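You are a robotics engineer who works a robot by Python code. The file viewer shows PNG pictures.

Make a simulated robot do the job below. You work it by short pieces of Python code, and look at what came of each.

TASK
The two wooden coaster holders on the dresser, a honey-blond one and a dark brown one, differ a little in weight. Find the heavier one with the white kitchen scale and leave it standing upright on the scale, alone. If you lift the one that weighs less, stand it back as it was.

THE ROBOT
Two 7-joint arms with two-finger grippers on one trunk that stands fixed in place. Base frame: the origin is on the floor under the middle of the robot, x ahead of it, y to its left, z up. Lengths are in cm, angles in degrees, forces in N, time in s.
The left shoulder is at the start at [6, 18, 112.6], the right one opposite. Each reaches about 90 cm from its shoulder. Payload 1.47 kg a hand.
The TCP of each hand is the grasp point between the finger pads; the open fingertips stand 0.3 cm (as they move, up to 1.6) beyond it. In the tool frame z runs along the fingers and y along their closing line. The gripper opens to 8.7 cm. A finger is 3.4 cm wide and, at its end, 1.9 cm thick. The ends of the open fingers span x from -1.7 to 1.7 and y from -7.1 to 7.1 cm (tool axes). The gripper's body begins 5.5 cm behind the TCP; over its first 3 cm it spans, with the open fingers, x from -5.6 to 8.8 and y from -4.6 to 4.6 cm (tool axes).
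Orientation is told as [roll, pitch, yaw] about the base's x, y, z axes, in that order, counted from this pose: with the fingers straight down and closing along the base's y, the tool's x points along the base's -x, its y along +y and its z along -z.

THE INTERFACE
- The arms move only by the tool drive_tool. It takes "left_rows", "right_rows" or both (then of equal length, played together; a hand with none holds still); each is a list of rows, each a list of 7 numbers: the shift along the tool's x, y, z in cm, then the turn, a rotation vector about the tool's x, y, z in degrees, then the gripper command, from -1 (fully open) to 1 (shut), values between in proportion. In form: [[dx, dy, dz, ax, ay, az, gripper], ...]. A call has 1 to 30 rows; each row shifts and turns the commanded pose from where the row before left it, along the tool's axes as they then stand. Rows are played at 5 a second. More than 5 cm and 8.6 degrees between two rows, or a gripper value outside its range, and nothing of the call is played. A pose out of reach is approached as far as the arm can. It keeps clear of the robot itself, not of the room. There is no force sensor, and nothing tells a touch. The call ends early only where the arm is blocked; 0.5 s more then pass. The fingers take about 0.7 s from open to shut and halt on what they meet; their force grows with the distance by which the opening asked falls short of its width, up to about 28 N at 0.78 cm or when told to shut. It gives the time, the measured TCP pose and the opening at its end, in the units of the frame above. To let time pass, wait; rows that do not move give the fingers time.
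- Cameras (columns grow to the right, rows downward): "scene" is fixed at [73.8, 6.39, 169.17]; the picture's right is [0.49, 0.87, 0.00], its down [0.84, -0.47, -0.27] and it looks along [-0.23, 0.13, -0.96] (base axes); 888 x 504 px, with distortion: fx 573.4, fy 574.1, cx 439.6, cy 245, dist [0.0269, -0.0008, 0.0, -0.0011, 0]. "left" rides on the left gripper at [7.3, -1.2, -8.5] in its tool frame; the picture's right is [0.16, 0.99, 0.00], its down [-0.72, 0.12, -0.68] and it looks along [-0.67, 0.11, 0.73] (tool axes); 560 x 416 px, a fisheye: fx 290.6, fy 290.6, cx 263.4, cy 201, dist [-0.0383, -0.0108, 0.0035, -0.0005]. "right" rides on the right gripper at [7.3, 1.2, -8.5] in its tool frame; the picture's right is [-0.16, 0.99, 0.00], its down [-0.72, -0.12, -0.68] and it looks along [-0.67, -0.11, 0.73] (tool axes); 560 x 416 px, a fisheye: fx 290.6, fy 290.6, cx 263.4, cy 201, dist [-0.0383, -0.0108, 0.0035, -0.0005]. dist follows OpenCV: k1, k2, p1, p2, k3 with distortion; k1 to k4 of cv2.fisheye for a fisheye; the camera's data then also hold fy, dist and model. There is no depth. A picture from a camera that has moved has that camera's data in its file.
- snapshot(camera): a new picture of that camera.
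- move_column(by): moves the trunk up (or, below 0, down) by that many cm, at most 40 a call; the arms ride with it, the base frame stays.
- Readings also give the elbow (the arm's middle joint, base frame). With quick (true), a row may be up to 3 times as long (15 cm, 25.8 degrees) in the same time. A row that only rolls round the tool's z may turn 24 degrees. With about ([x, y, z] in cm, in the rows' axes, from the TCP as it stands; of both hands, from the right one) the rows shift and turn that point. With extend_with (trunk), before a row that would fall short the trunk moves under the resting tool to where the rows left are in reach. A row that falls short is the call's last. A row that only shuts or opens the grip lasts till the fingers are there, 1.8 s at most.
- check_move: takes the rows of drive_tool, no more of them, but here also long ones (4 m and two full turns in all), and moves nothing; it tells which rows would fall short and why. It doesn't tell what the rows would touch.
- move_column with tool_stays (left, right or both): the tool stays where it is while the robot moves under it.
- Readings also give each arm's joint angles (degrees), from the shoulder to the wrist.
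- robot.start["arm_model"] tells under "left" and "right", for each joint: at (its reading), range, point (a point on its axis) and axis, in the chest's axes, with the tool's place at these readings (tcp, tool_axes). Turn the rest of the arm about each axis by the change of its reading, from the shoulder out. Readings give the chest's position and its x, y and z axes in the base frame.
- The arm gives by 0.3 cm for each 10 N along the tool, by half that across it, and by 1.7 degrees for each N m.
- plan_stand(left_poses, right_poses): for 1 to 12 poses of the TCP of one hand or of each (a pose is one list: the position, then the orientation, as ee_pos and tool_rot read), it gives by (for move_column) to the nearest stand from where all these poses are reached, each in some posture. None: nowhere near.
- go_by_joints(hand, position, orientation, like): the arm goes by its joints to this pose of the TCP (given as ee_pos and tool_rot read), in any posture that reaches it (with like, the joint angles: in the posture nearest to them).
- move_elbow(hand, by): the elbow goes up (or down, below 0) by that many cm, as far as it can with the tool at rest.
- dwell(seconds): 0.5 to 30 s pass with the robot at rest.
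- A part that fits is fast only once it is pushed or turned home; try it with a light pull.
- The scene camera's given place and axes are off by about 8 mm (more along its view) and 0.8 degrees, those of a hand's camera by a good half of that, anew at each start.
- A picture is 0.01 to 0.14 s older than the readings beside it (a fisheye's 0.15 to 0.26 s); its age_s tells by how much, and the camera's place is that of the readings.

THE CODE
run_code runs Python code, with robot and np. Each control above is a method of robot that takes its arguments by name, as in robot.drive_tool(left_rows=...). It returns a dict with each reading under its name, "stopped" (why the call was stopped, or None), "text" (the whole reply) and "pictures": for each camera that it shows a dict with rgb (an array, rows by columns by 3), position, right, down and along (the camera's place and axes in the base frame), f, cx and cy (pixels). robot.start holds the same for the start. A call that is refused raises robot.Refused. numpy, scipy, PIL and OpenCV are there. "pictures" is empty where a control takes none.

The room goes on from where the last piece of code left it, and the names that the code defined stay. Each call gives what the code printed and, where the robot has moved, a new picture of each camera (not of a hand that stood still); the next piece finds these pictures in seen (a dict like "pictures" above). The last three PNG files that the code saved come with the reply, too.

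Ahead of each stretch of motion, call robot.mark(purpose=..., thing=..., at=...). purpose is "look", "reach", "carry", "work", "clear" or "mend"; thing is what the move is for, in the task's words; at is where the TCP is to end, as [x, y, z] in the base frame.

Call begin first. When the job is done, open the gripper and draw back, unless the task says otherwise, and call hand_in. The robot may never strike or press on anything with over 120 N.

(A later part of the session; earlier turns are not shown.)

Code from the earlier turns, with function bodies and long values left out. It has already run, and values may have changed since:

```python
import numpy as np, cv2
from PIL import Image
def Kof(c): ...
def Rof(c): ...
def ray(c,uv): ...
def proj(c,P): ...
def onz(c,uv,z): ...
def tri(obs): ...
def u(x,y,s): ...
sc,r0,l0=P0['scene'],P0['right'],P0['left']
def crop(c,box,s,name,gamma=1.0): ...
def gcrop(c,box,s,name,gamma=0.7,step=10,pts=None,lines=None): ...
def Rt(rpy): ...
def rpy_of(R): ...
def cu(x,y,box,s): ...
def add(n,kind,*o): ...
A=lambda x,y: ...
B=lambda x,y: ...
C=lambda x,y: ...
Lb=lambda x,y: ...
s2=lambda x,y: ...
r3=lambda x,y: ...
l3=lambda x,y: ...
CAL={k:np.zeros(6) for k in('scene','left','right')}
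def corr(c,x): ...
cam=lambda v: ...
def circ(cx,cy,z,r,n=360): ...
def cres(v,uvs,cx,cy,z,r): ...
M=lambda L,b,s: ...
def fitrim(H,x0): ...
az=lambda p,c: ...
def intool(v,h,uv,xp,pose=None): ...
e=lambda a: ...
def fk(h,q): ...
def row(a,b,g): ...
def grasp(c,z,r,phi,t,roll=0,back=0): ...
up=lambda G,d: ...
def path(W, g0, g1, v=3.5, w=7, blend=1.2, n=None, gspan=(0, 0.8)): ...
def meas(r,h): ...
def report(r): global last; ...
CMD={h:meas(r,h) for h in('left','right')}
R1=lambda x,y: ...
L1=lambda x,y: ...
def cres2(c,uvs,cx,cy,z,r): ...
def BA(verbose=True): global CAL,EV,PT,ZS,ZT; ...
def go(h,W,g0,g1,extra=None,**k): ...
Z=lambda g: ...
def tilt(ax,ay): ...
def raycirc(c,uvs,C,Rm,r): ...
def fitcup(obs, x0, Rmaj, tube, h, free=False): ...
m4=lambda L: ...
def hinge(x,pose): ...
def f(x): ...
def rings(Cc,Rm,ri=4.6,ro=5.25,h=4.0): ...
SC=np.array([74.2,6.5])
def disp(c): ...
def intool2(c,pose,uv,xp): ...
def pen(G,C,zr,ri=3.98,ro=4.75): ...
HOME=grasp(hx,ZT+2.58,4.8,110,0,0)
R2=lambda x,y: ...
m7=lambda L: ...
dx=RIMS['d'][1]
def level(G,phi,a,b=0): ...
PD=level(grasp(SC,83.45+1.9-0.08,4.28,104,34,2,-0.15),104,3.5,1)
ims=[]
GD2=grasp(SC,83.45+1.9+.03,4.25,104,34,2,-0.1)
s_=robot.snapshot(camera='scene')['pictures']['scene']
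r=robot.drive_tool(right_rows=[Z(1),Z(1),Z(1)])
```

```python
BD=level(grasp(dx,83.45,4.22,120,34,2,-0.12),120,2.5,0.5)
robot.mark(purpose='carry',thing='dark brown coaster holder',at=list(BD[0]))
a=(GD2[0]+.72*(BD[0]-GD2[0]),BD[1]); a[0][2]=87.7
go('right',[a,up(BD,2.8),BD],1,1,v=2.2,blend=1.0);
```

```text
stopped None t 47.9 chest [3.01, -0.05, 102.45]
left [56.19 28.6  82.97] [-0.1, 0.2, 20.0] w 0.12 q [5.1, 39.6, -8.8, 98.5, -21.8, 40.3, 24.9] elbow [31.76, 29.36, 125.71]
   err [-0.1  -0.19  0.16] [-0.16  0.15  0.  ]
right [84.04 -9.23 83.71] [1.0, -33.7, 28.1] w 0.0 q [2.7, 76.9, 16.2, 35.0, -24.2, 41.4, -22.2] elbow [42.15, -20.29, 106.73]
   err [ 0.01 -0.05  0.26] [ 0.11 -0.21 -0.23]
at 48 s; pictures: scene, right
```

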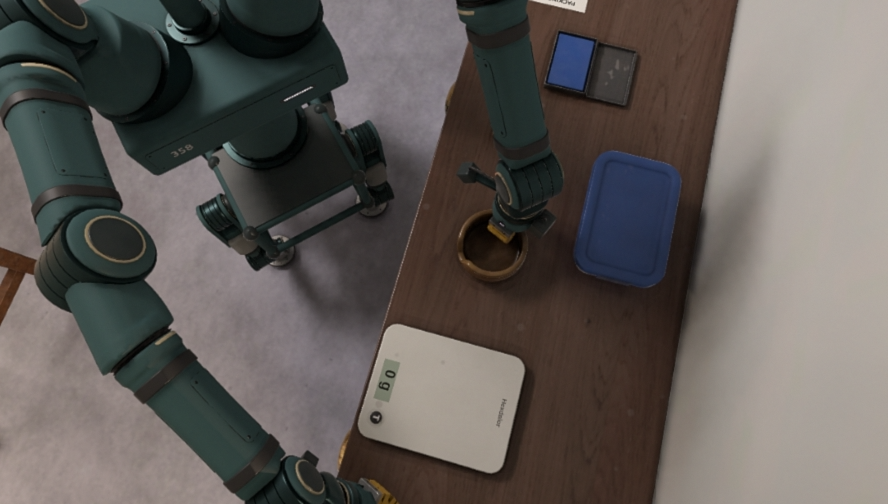

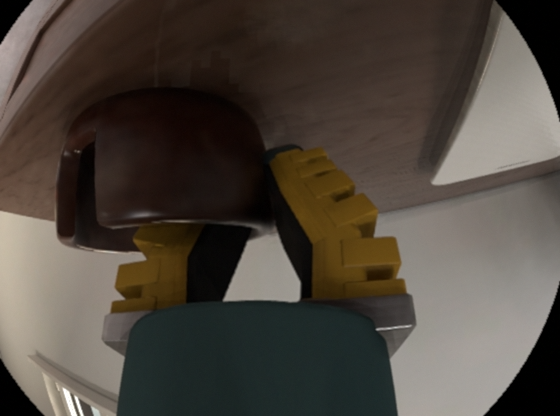

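```python
PARK=(np.array([72.,-16.,95.]),BD[1])
robot.mark(purpose='clear',thing='dark brown coaster holder',at=list(PARK[0]))
r=robot.drive_tool(right_rows=[Z(0.38)]); print(r['right_width'])
if r['right_width']>2.3: go('right',[up(BD,7),PARK],.38,-1,v=2.8,blend=1.0,gspan=(.5,.95));
```

```text
2.88
stopped None t 51.6 chest [3.03, -0.06, 102.44]
left [56.19 28.6  82.97] [0.1, 0.2, 20.1] w 0.12 q [5.1, 39.6, -8.8, 98.5, -21.8, 40.3, 24.9] elbow [31.76, 29.36, 125.71]
   err [-0.1  -0.19  0.16] [0.03 0.22 0.1 ]
right [ 72.03 -15.93  95.24] [1.3, -33.5, 28.0] w 8.73 q [9.9, 42.2, 15.2, 82.4, -22.9, 29.4, -17.2] elbow [32.8, -30.06, 124.2]
   err [0.03 0.07 0.24] [ 0.24  0.09 -0.17]
at 52 s; pictures: scene, right
```

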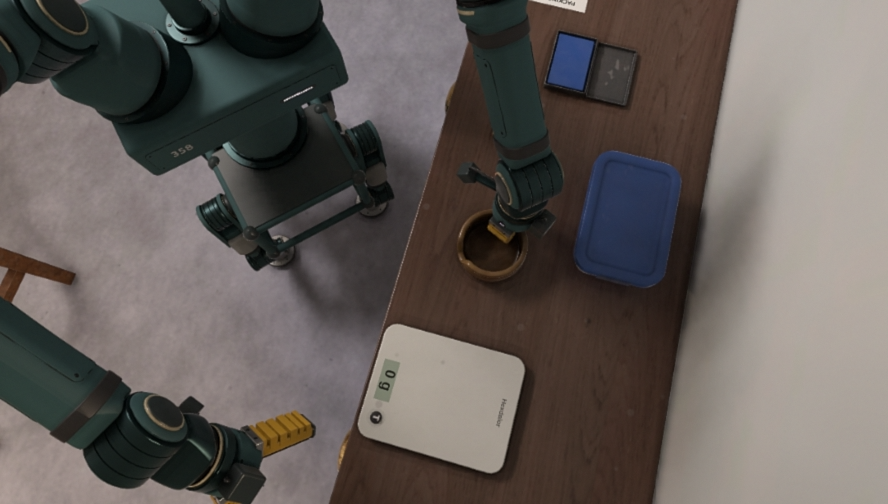

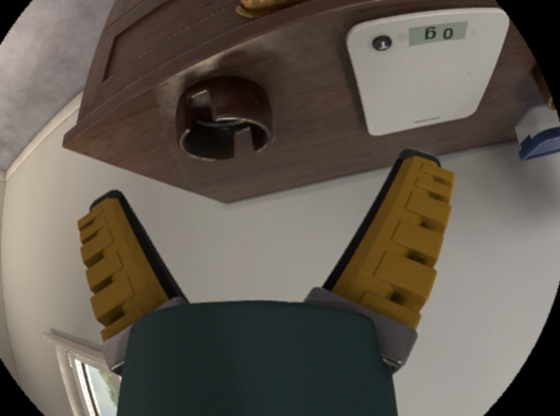

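```python
c=corr(seen['right'],CAL['right'])
sl=np.array([[dx[0],dx[1],dx[2]]+4.5*e(a)-[0,0,k] for a in(-152,-114,27,62) for k in(0,.5,1,1.5,2)])
gcrop(c,(165,60,285,175),8,'a.png',0.5,pts=proj(c,np.r_[circ(*dx[:3],dx[4],40),circ(*dx[:2],ZT+.2,4.48,40),sl]))
robot.mark(purpose='carry',thing='honey-blond coaster holder',at=list(up(HOME,3)[0]))
go('left',[up(HOME,3)],1,1,n=5);
```

```text
stopped None t 52.9 chest [3.04, -0.05, 102.44]
left [56.26 28.79 85.86] [0.0, 0.2, 20.0] w 0.0 q [4.1, 36.8, -8.6, 98.1, -21.4, 43.8, 24.6] elbow [30.78, 29.58, 126.99]
   err [-0.03 -0.    0.05] [-0.07  0.19  0.  ]
right [ 72.02 -15.93  95.24] [1.3, -33.3, 28.0] w 8.73 q [9.9, 42.1, 15.2, 82.5, -22.9, 29.4, -17.2] elbow [33.28, -29.89, 124.01]
   err [0.02 0.07 0.24] [ 0.15  0.26 -0.17]
at 53 s; pictures: scene, left, a.png
```

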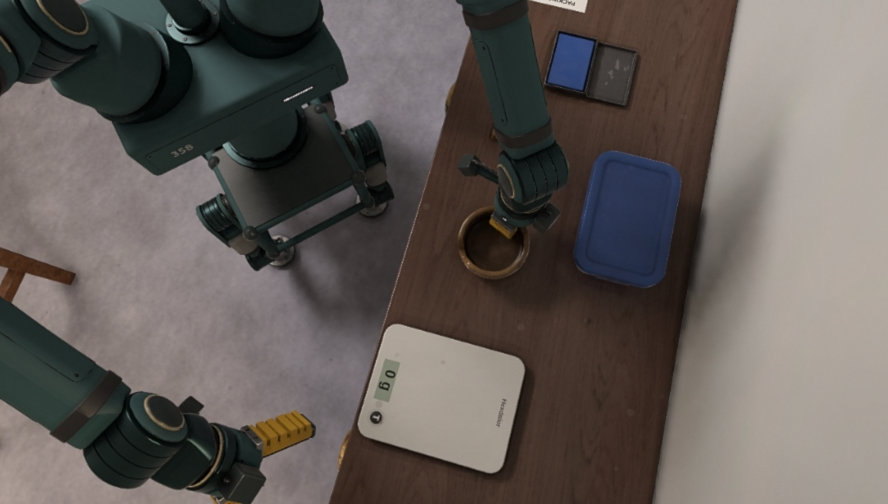

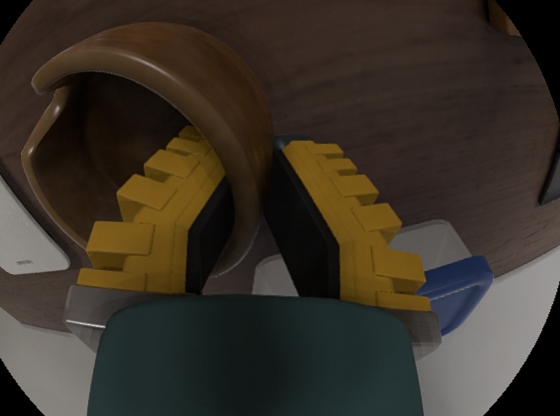

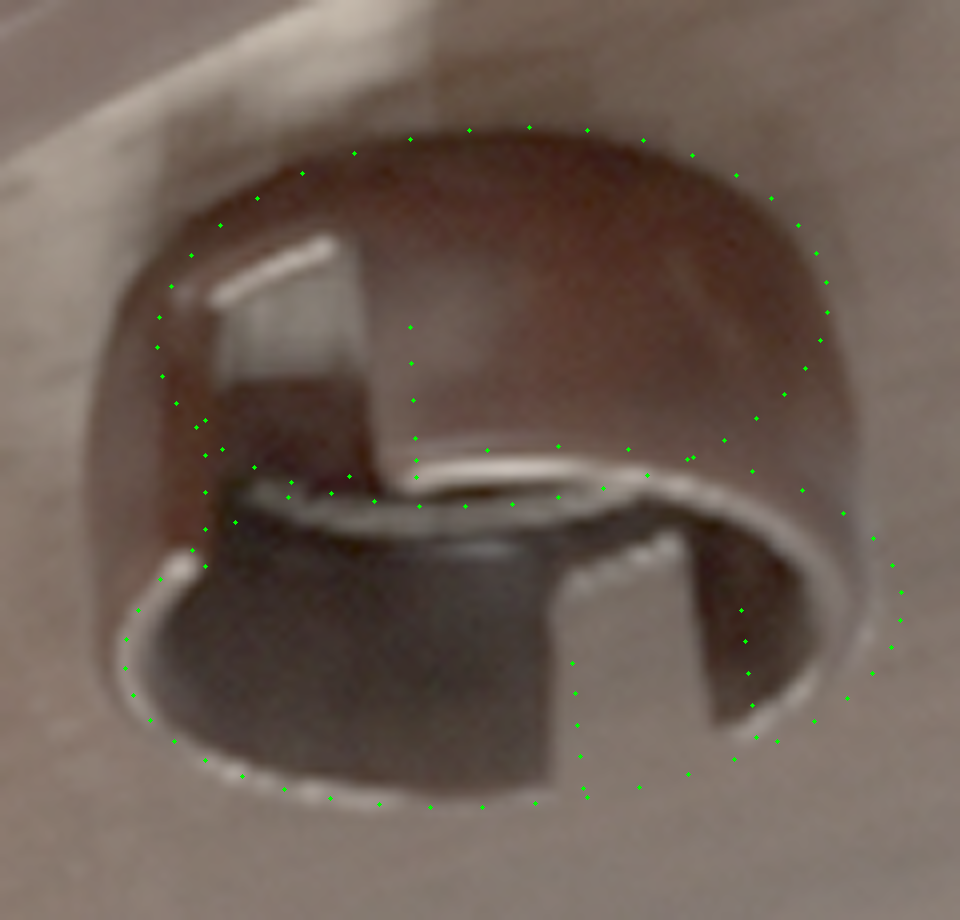

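```python
FH=grasp((74.1,6.55),84.74,4.8,110,0,0)
robot.mark(purpose='carry',thing='honey-blond coaster holder',at=list(FH[0]))
a=(HOME[0]+.2*(FH[0]-HOME[0]),HOME[1]); a[0][2]=88.0
go('left',[a,up(FH,3.0),FH],1,1,v=2.1,blend=1.0);
```

```text
stopped None t 56.9 chest [3.05, -0.05, 102.44]
left [72.28 11.15 84.79] [-0.1, 0.2, 20.1] w 0.0 q [-8.0, 67.2, -5.1, 49.2, -16.5, 66.8, 33.0] elbow [40.63, 17.22, 113.82]
   err [-0.18  0.09  0.05] [-0.16  0.15  0.1 ]
right [ 72.02 -15.92  95.24] [1.3, -33.3, 28.0] w 8.73 q [9.9, 42.1, 15.2, 82.5, -22.9, 29.4, -17.2] elbow [33.28, -29.89, 124.01]
   err [0.02 0.08 0.24] [ 0.15  0.26 -0.17]
at 57 s; pictures: scene, left
```

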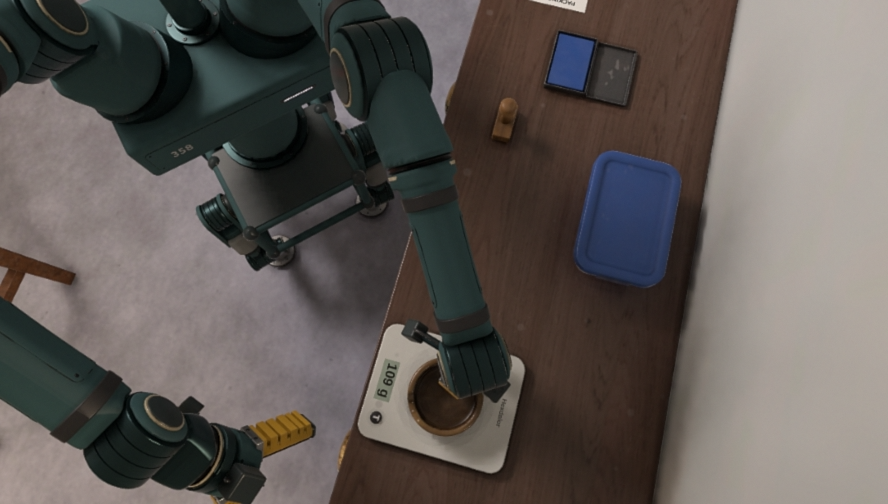

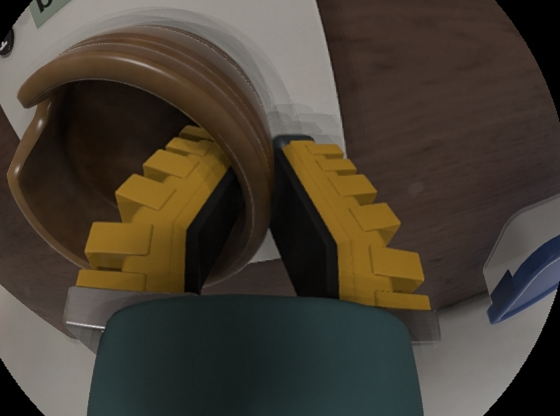

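```python
PL=(np.array([58.,23.,99.]),FH[1])
robot.mark(purpose='clear',thing='honey-blond coaster holder',at=list(PL[0]))
r=robot.drive_tool(left_rows=[Z(0.38)]); print(r['left_width'])
if r['left_width']>2.3: go('left',[up(FH,7),PL],.38,-1,v=2.8,blend=1.0,gspan=(.45,.95))
s_=robot.snapshot(camera='scene')['pictures']['scene']; Image.fromarray(np.rot90(gcrop(s_,(345,310,540,485),5,None,0.9))).save('a.png')
Image.fromarray(np.hstack([sc['rgb'][:,330:760],s_['rgb'][:,330:760]])).save('b.png')
Image.fromarray(robot.snapshot(camera='right')['pictures']['right']['rgb']).save('c.png')
```

```text
2.89
stopped None t 61.0 chest [3.04, -0.05, 102.44]
left [57.98 22.95 98.91] [0.2, -0.2, 20.0] w 8.5 q [-6.7, 29.2, -8.1, 91.1, -18.8, 60.9, 28.9] elbow [26.93, 26.52, 131.05]
   err [-0.02 -0.05 -0.09] [ 0.26 -0.12  0.  ]
right [ 72.02 -15.93  95.24] [1.3, -33.3, 28.0] w 8.73 q [9.9, 42.1, 15.2, 82.5, -22.9, 29.4, -17.2] elbow [33.28, -29.89, 124.01]
   err [0.02 0.07 0.24] [ 0.15  0.26 -0.17]
at 61 s; pictures: scene, left, a.png, b.png, c.png
```

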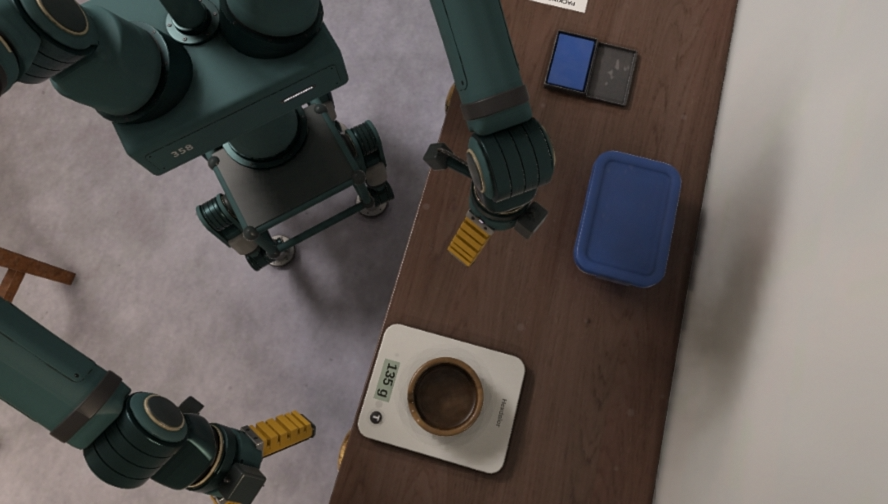

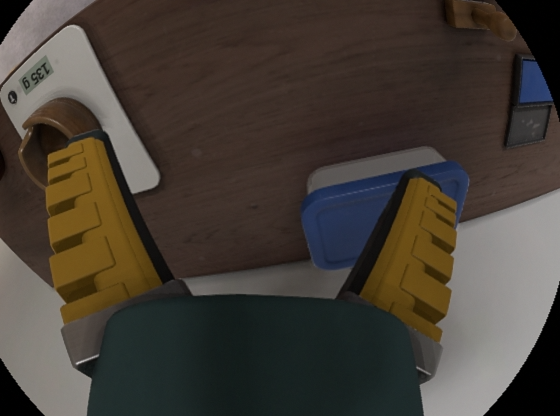

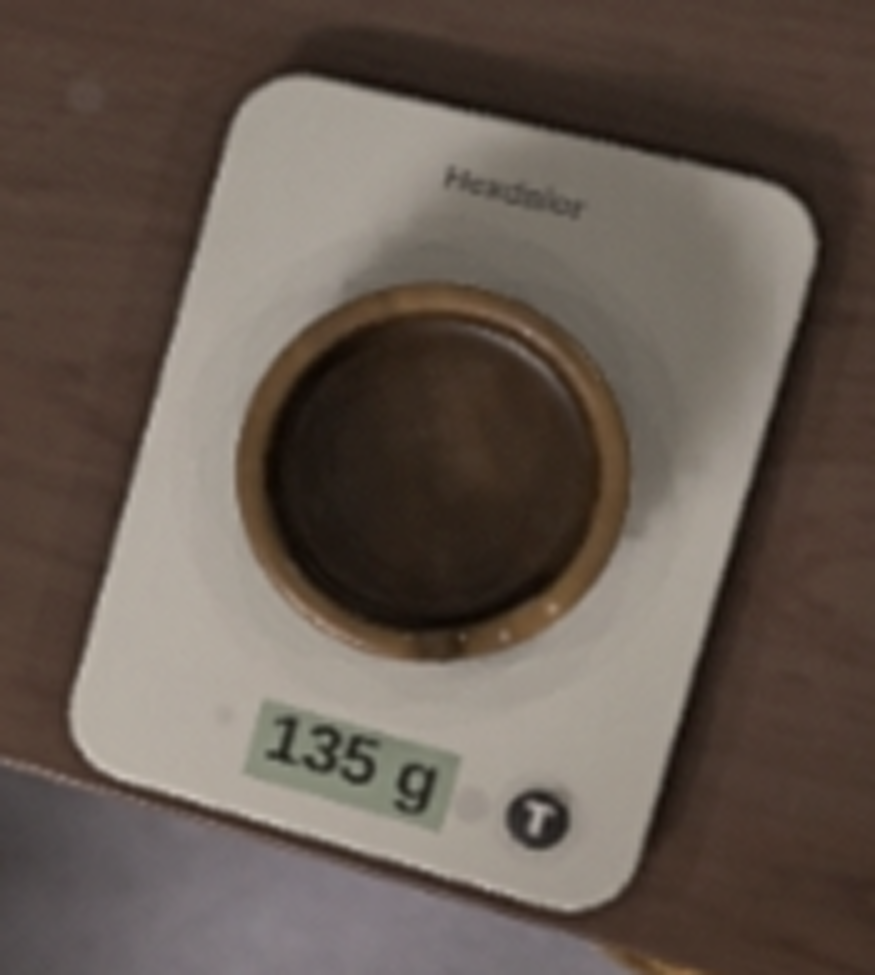

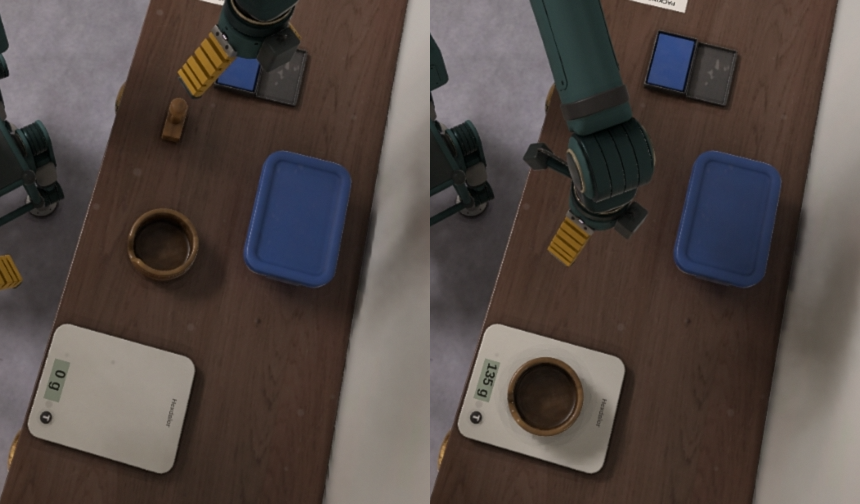

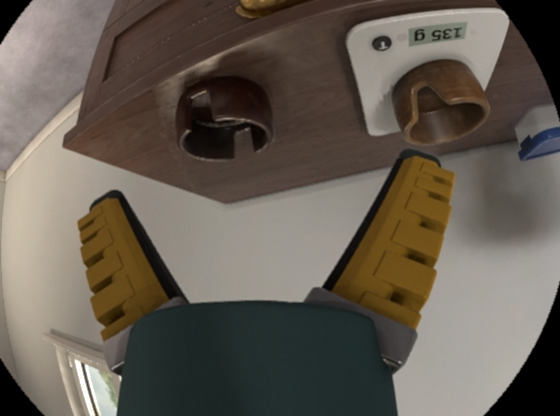

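Request:
hand_in()

```text
Handed in.
```

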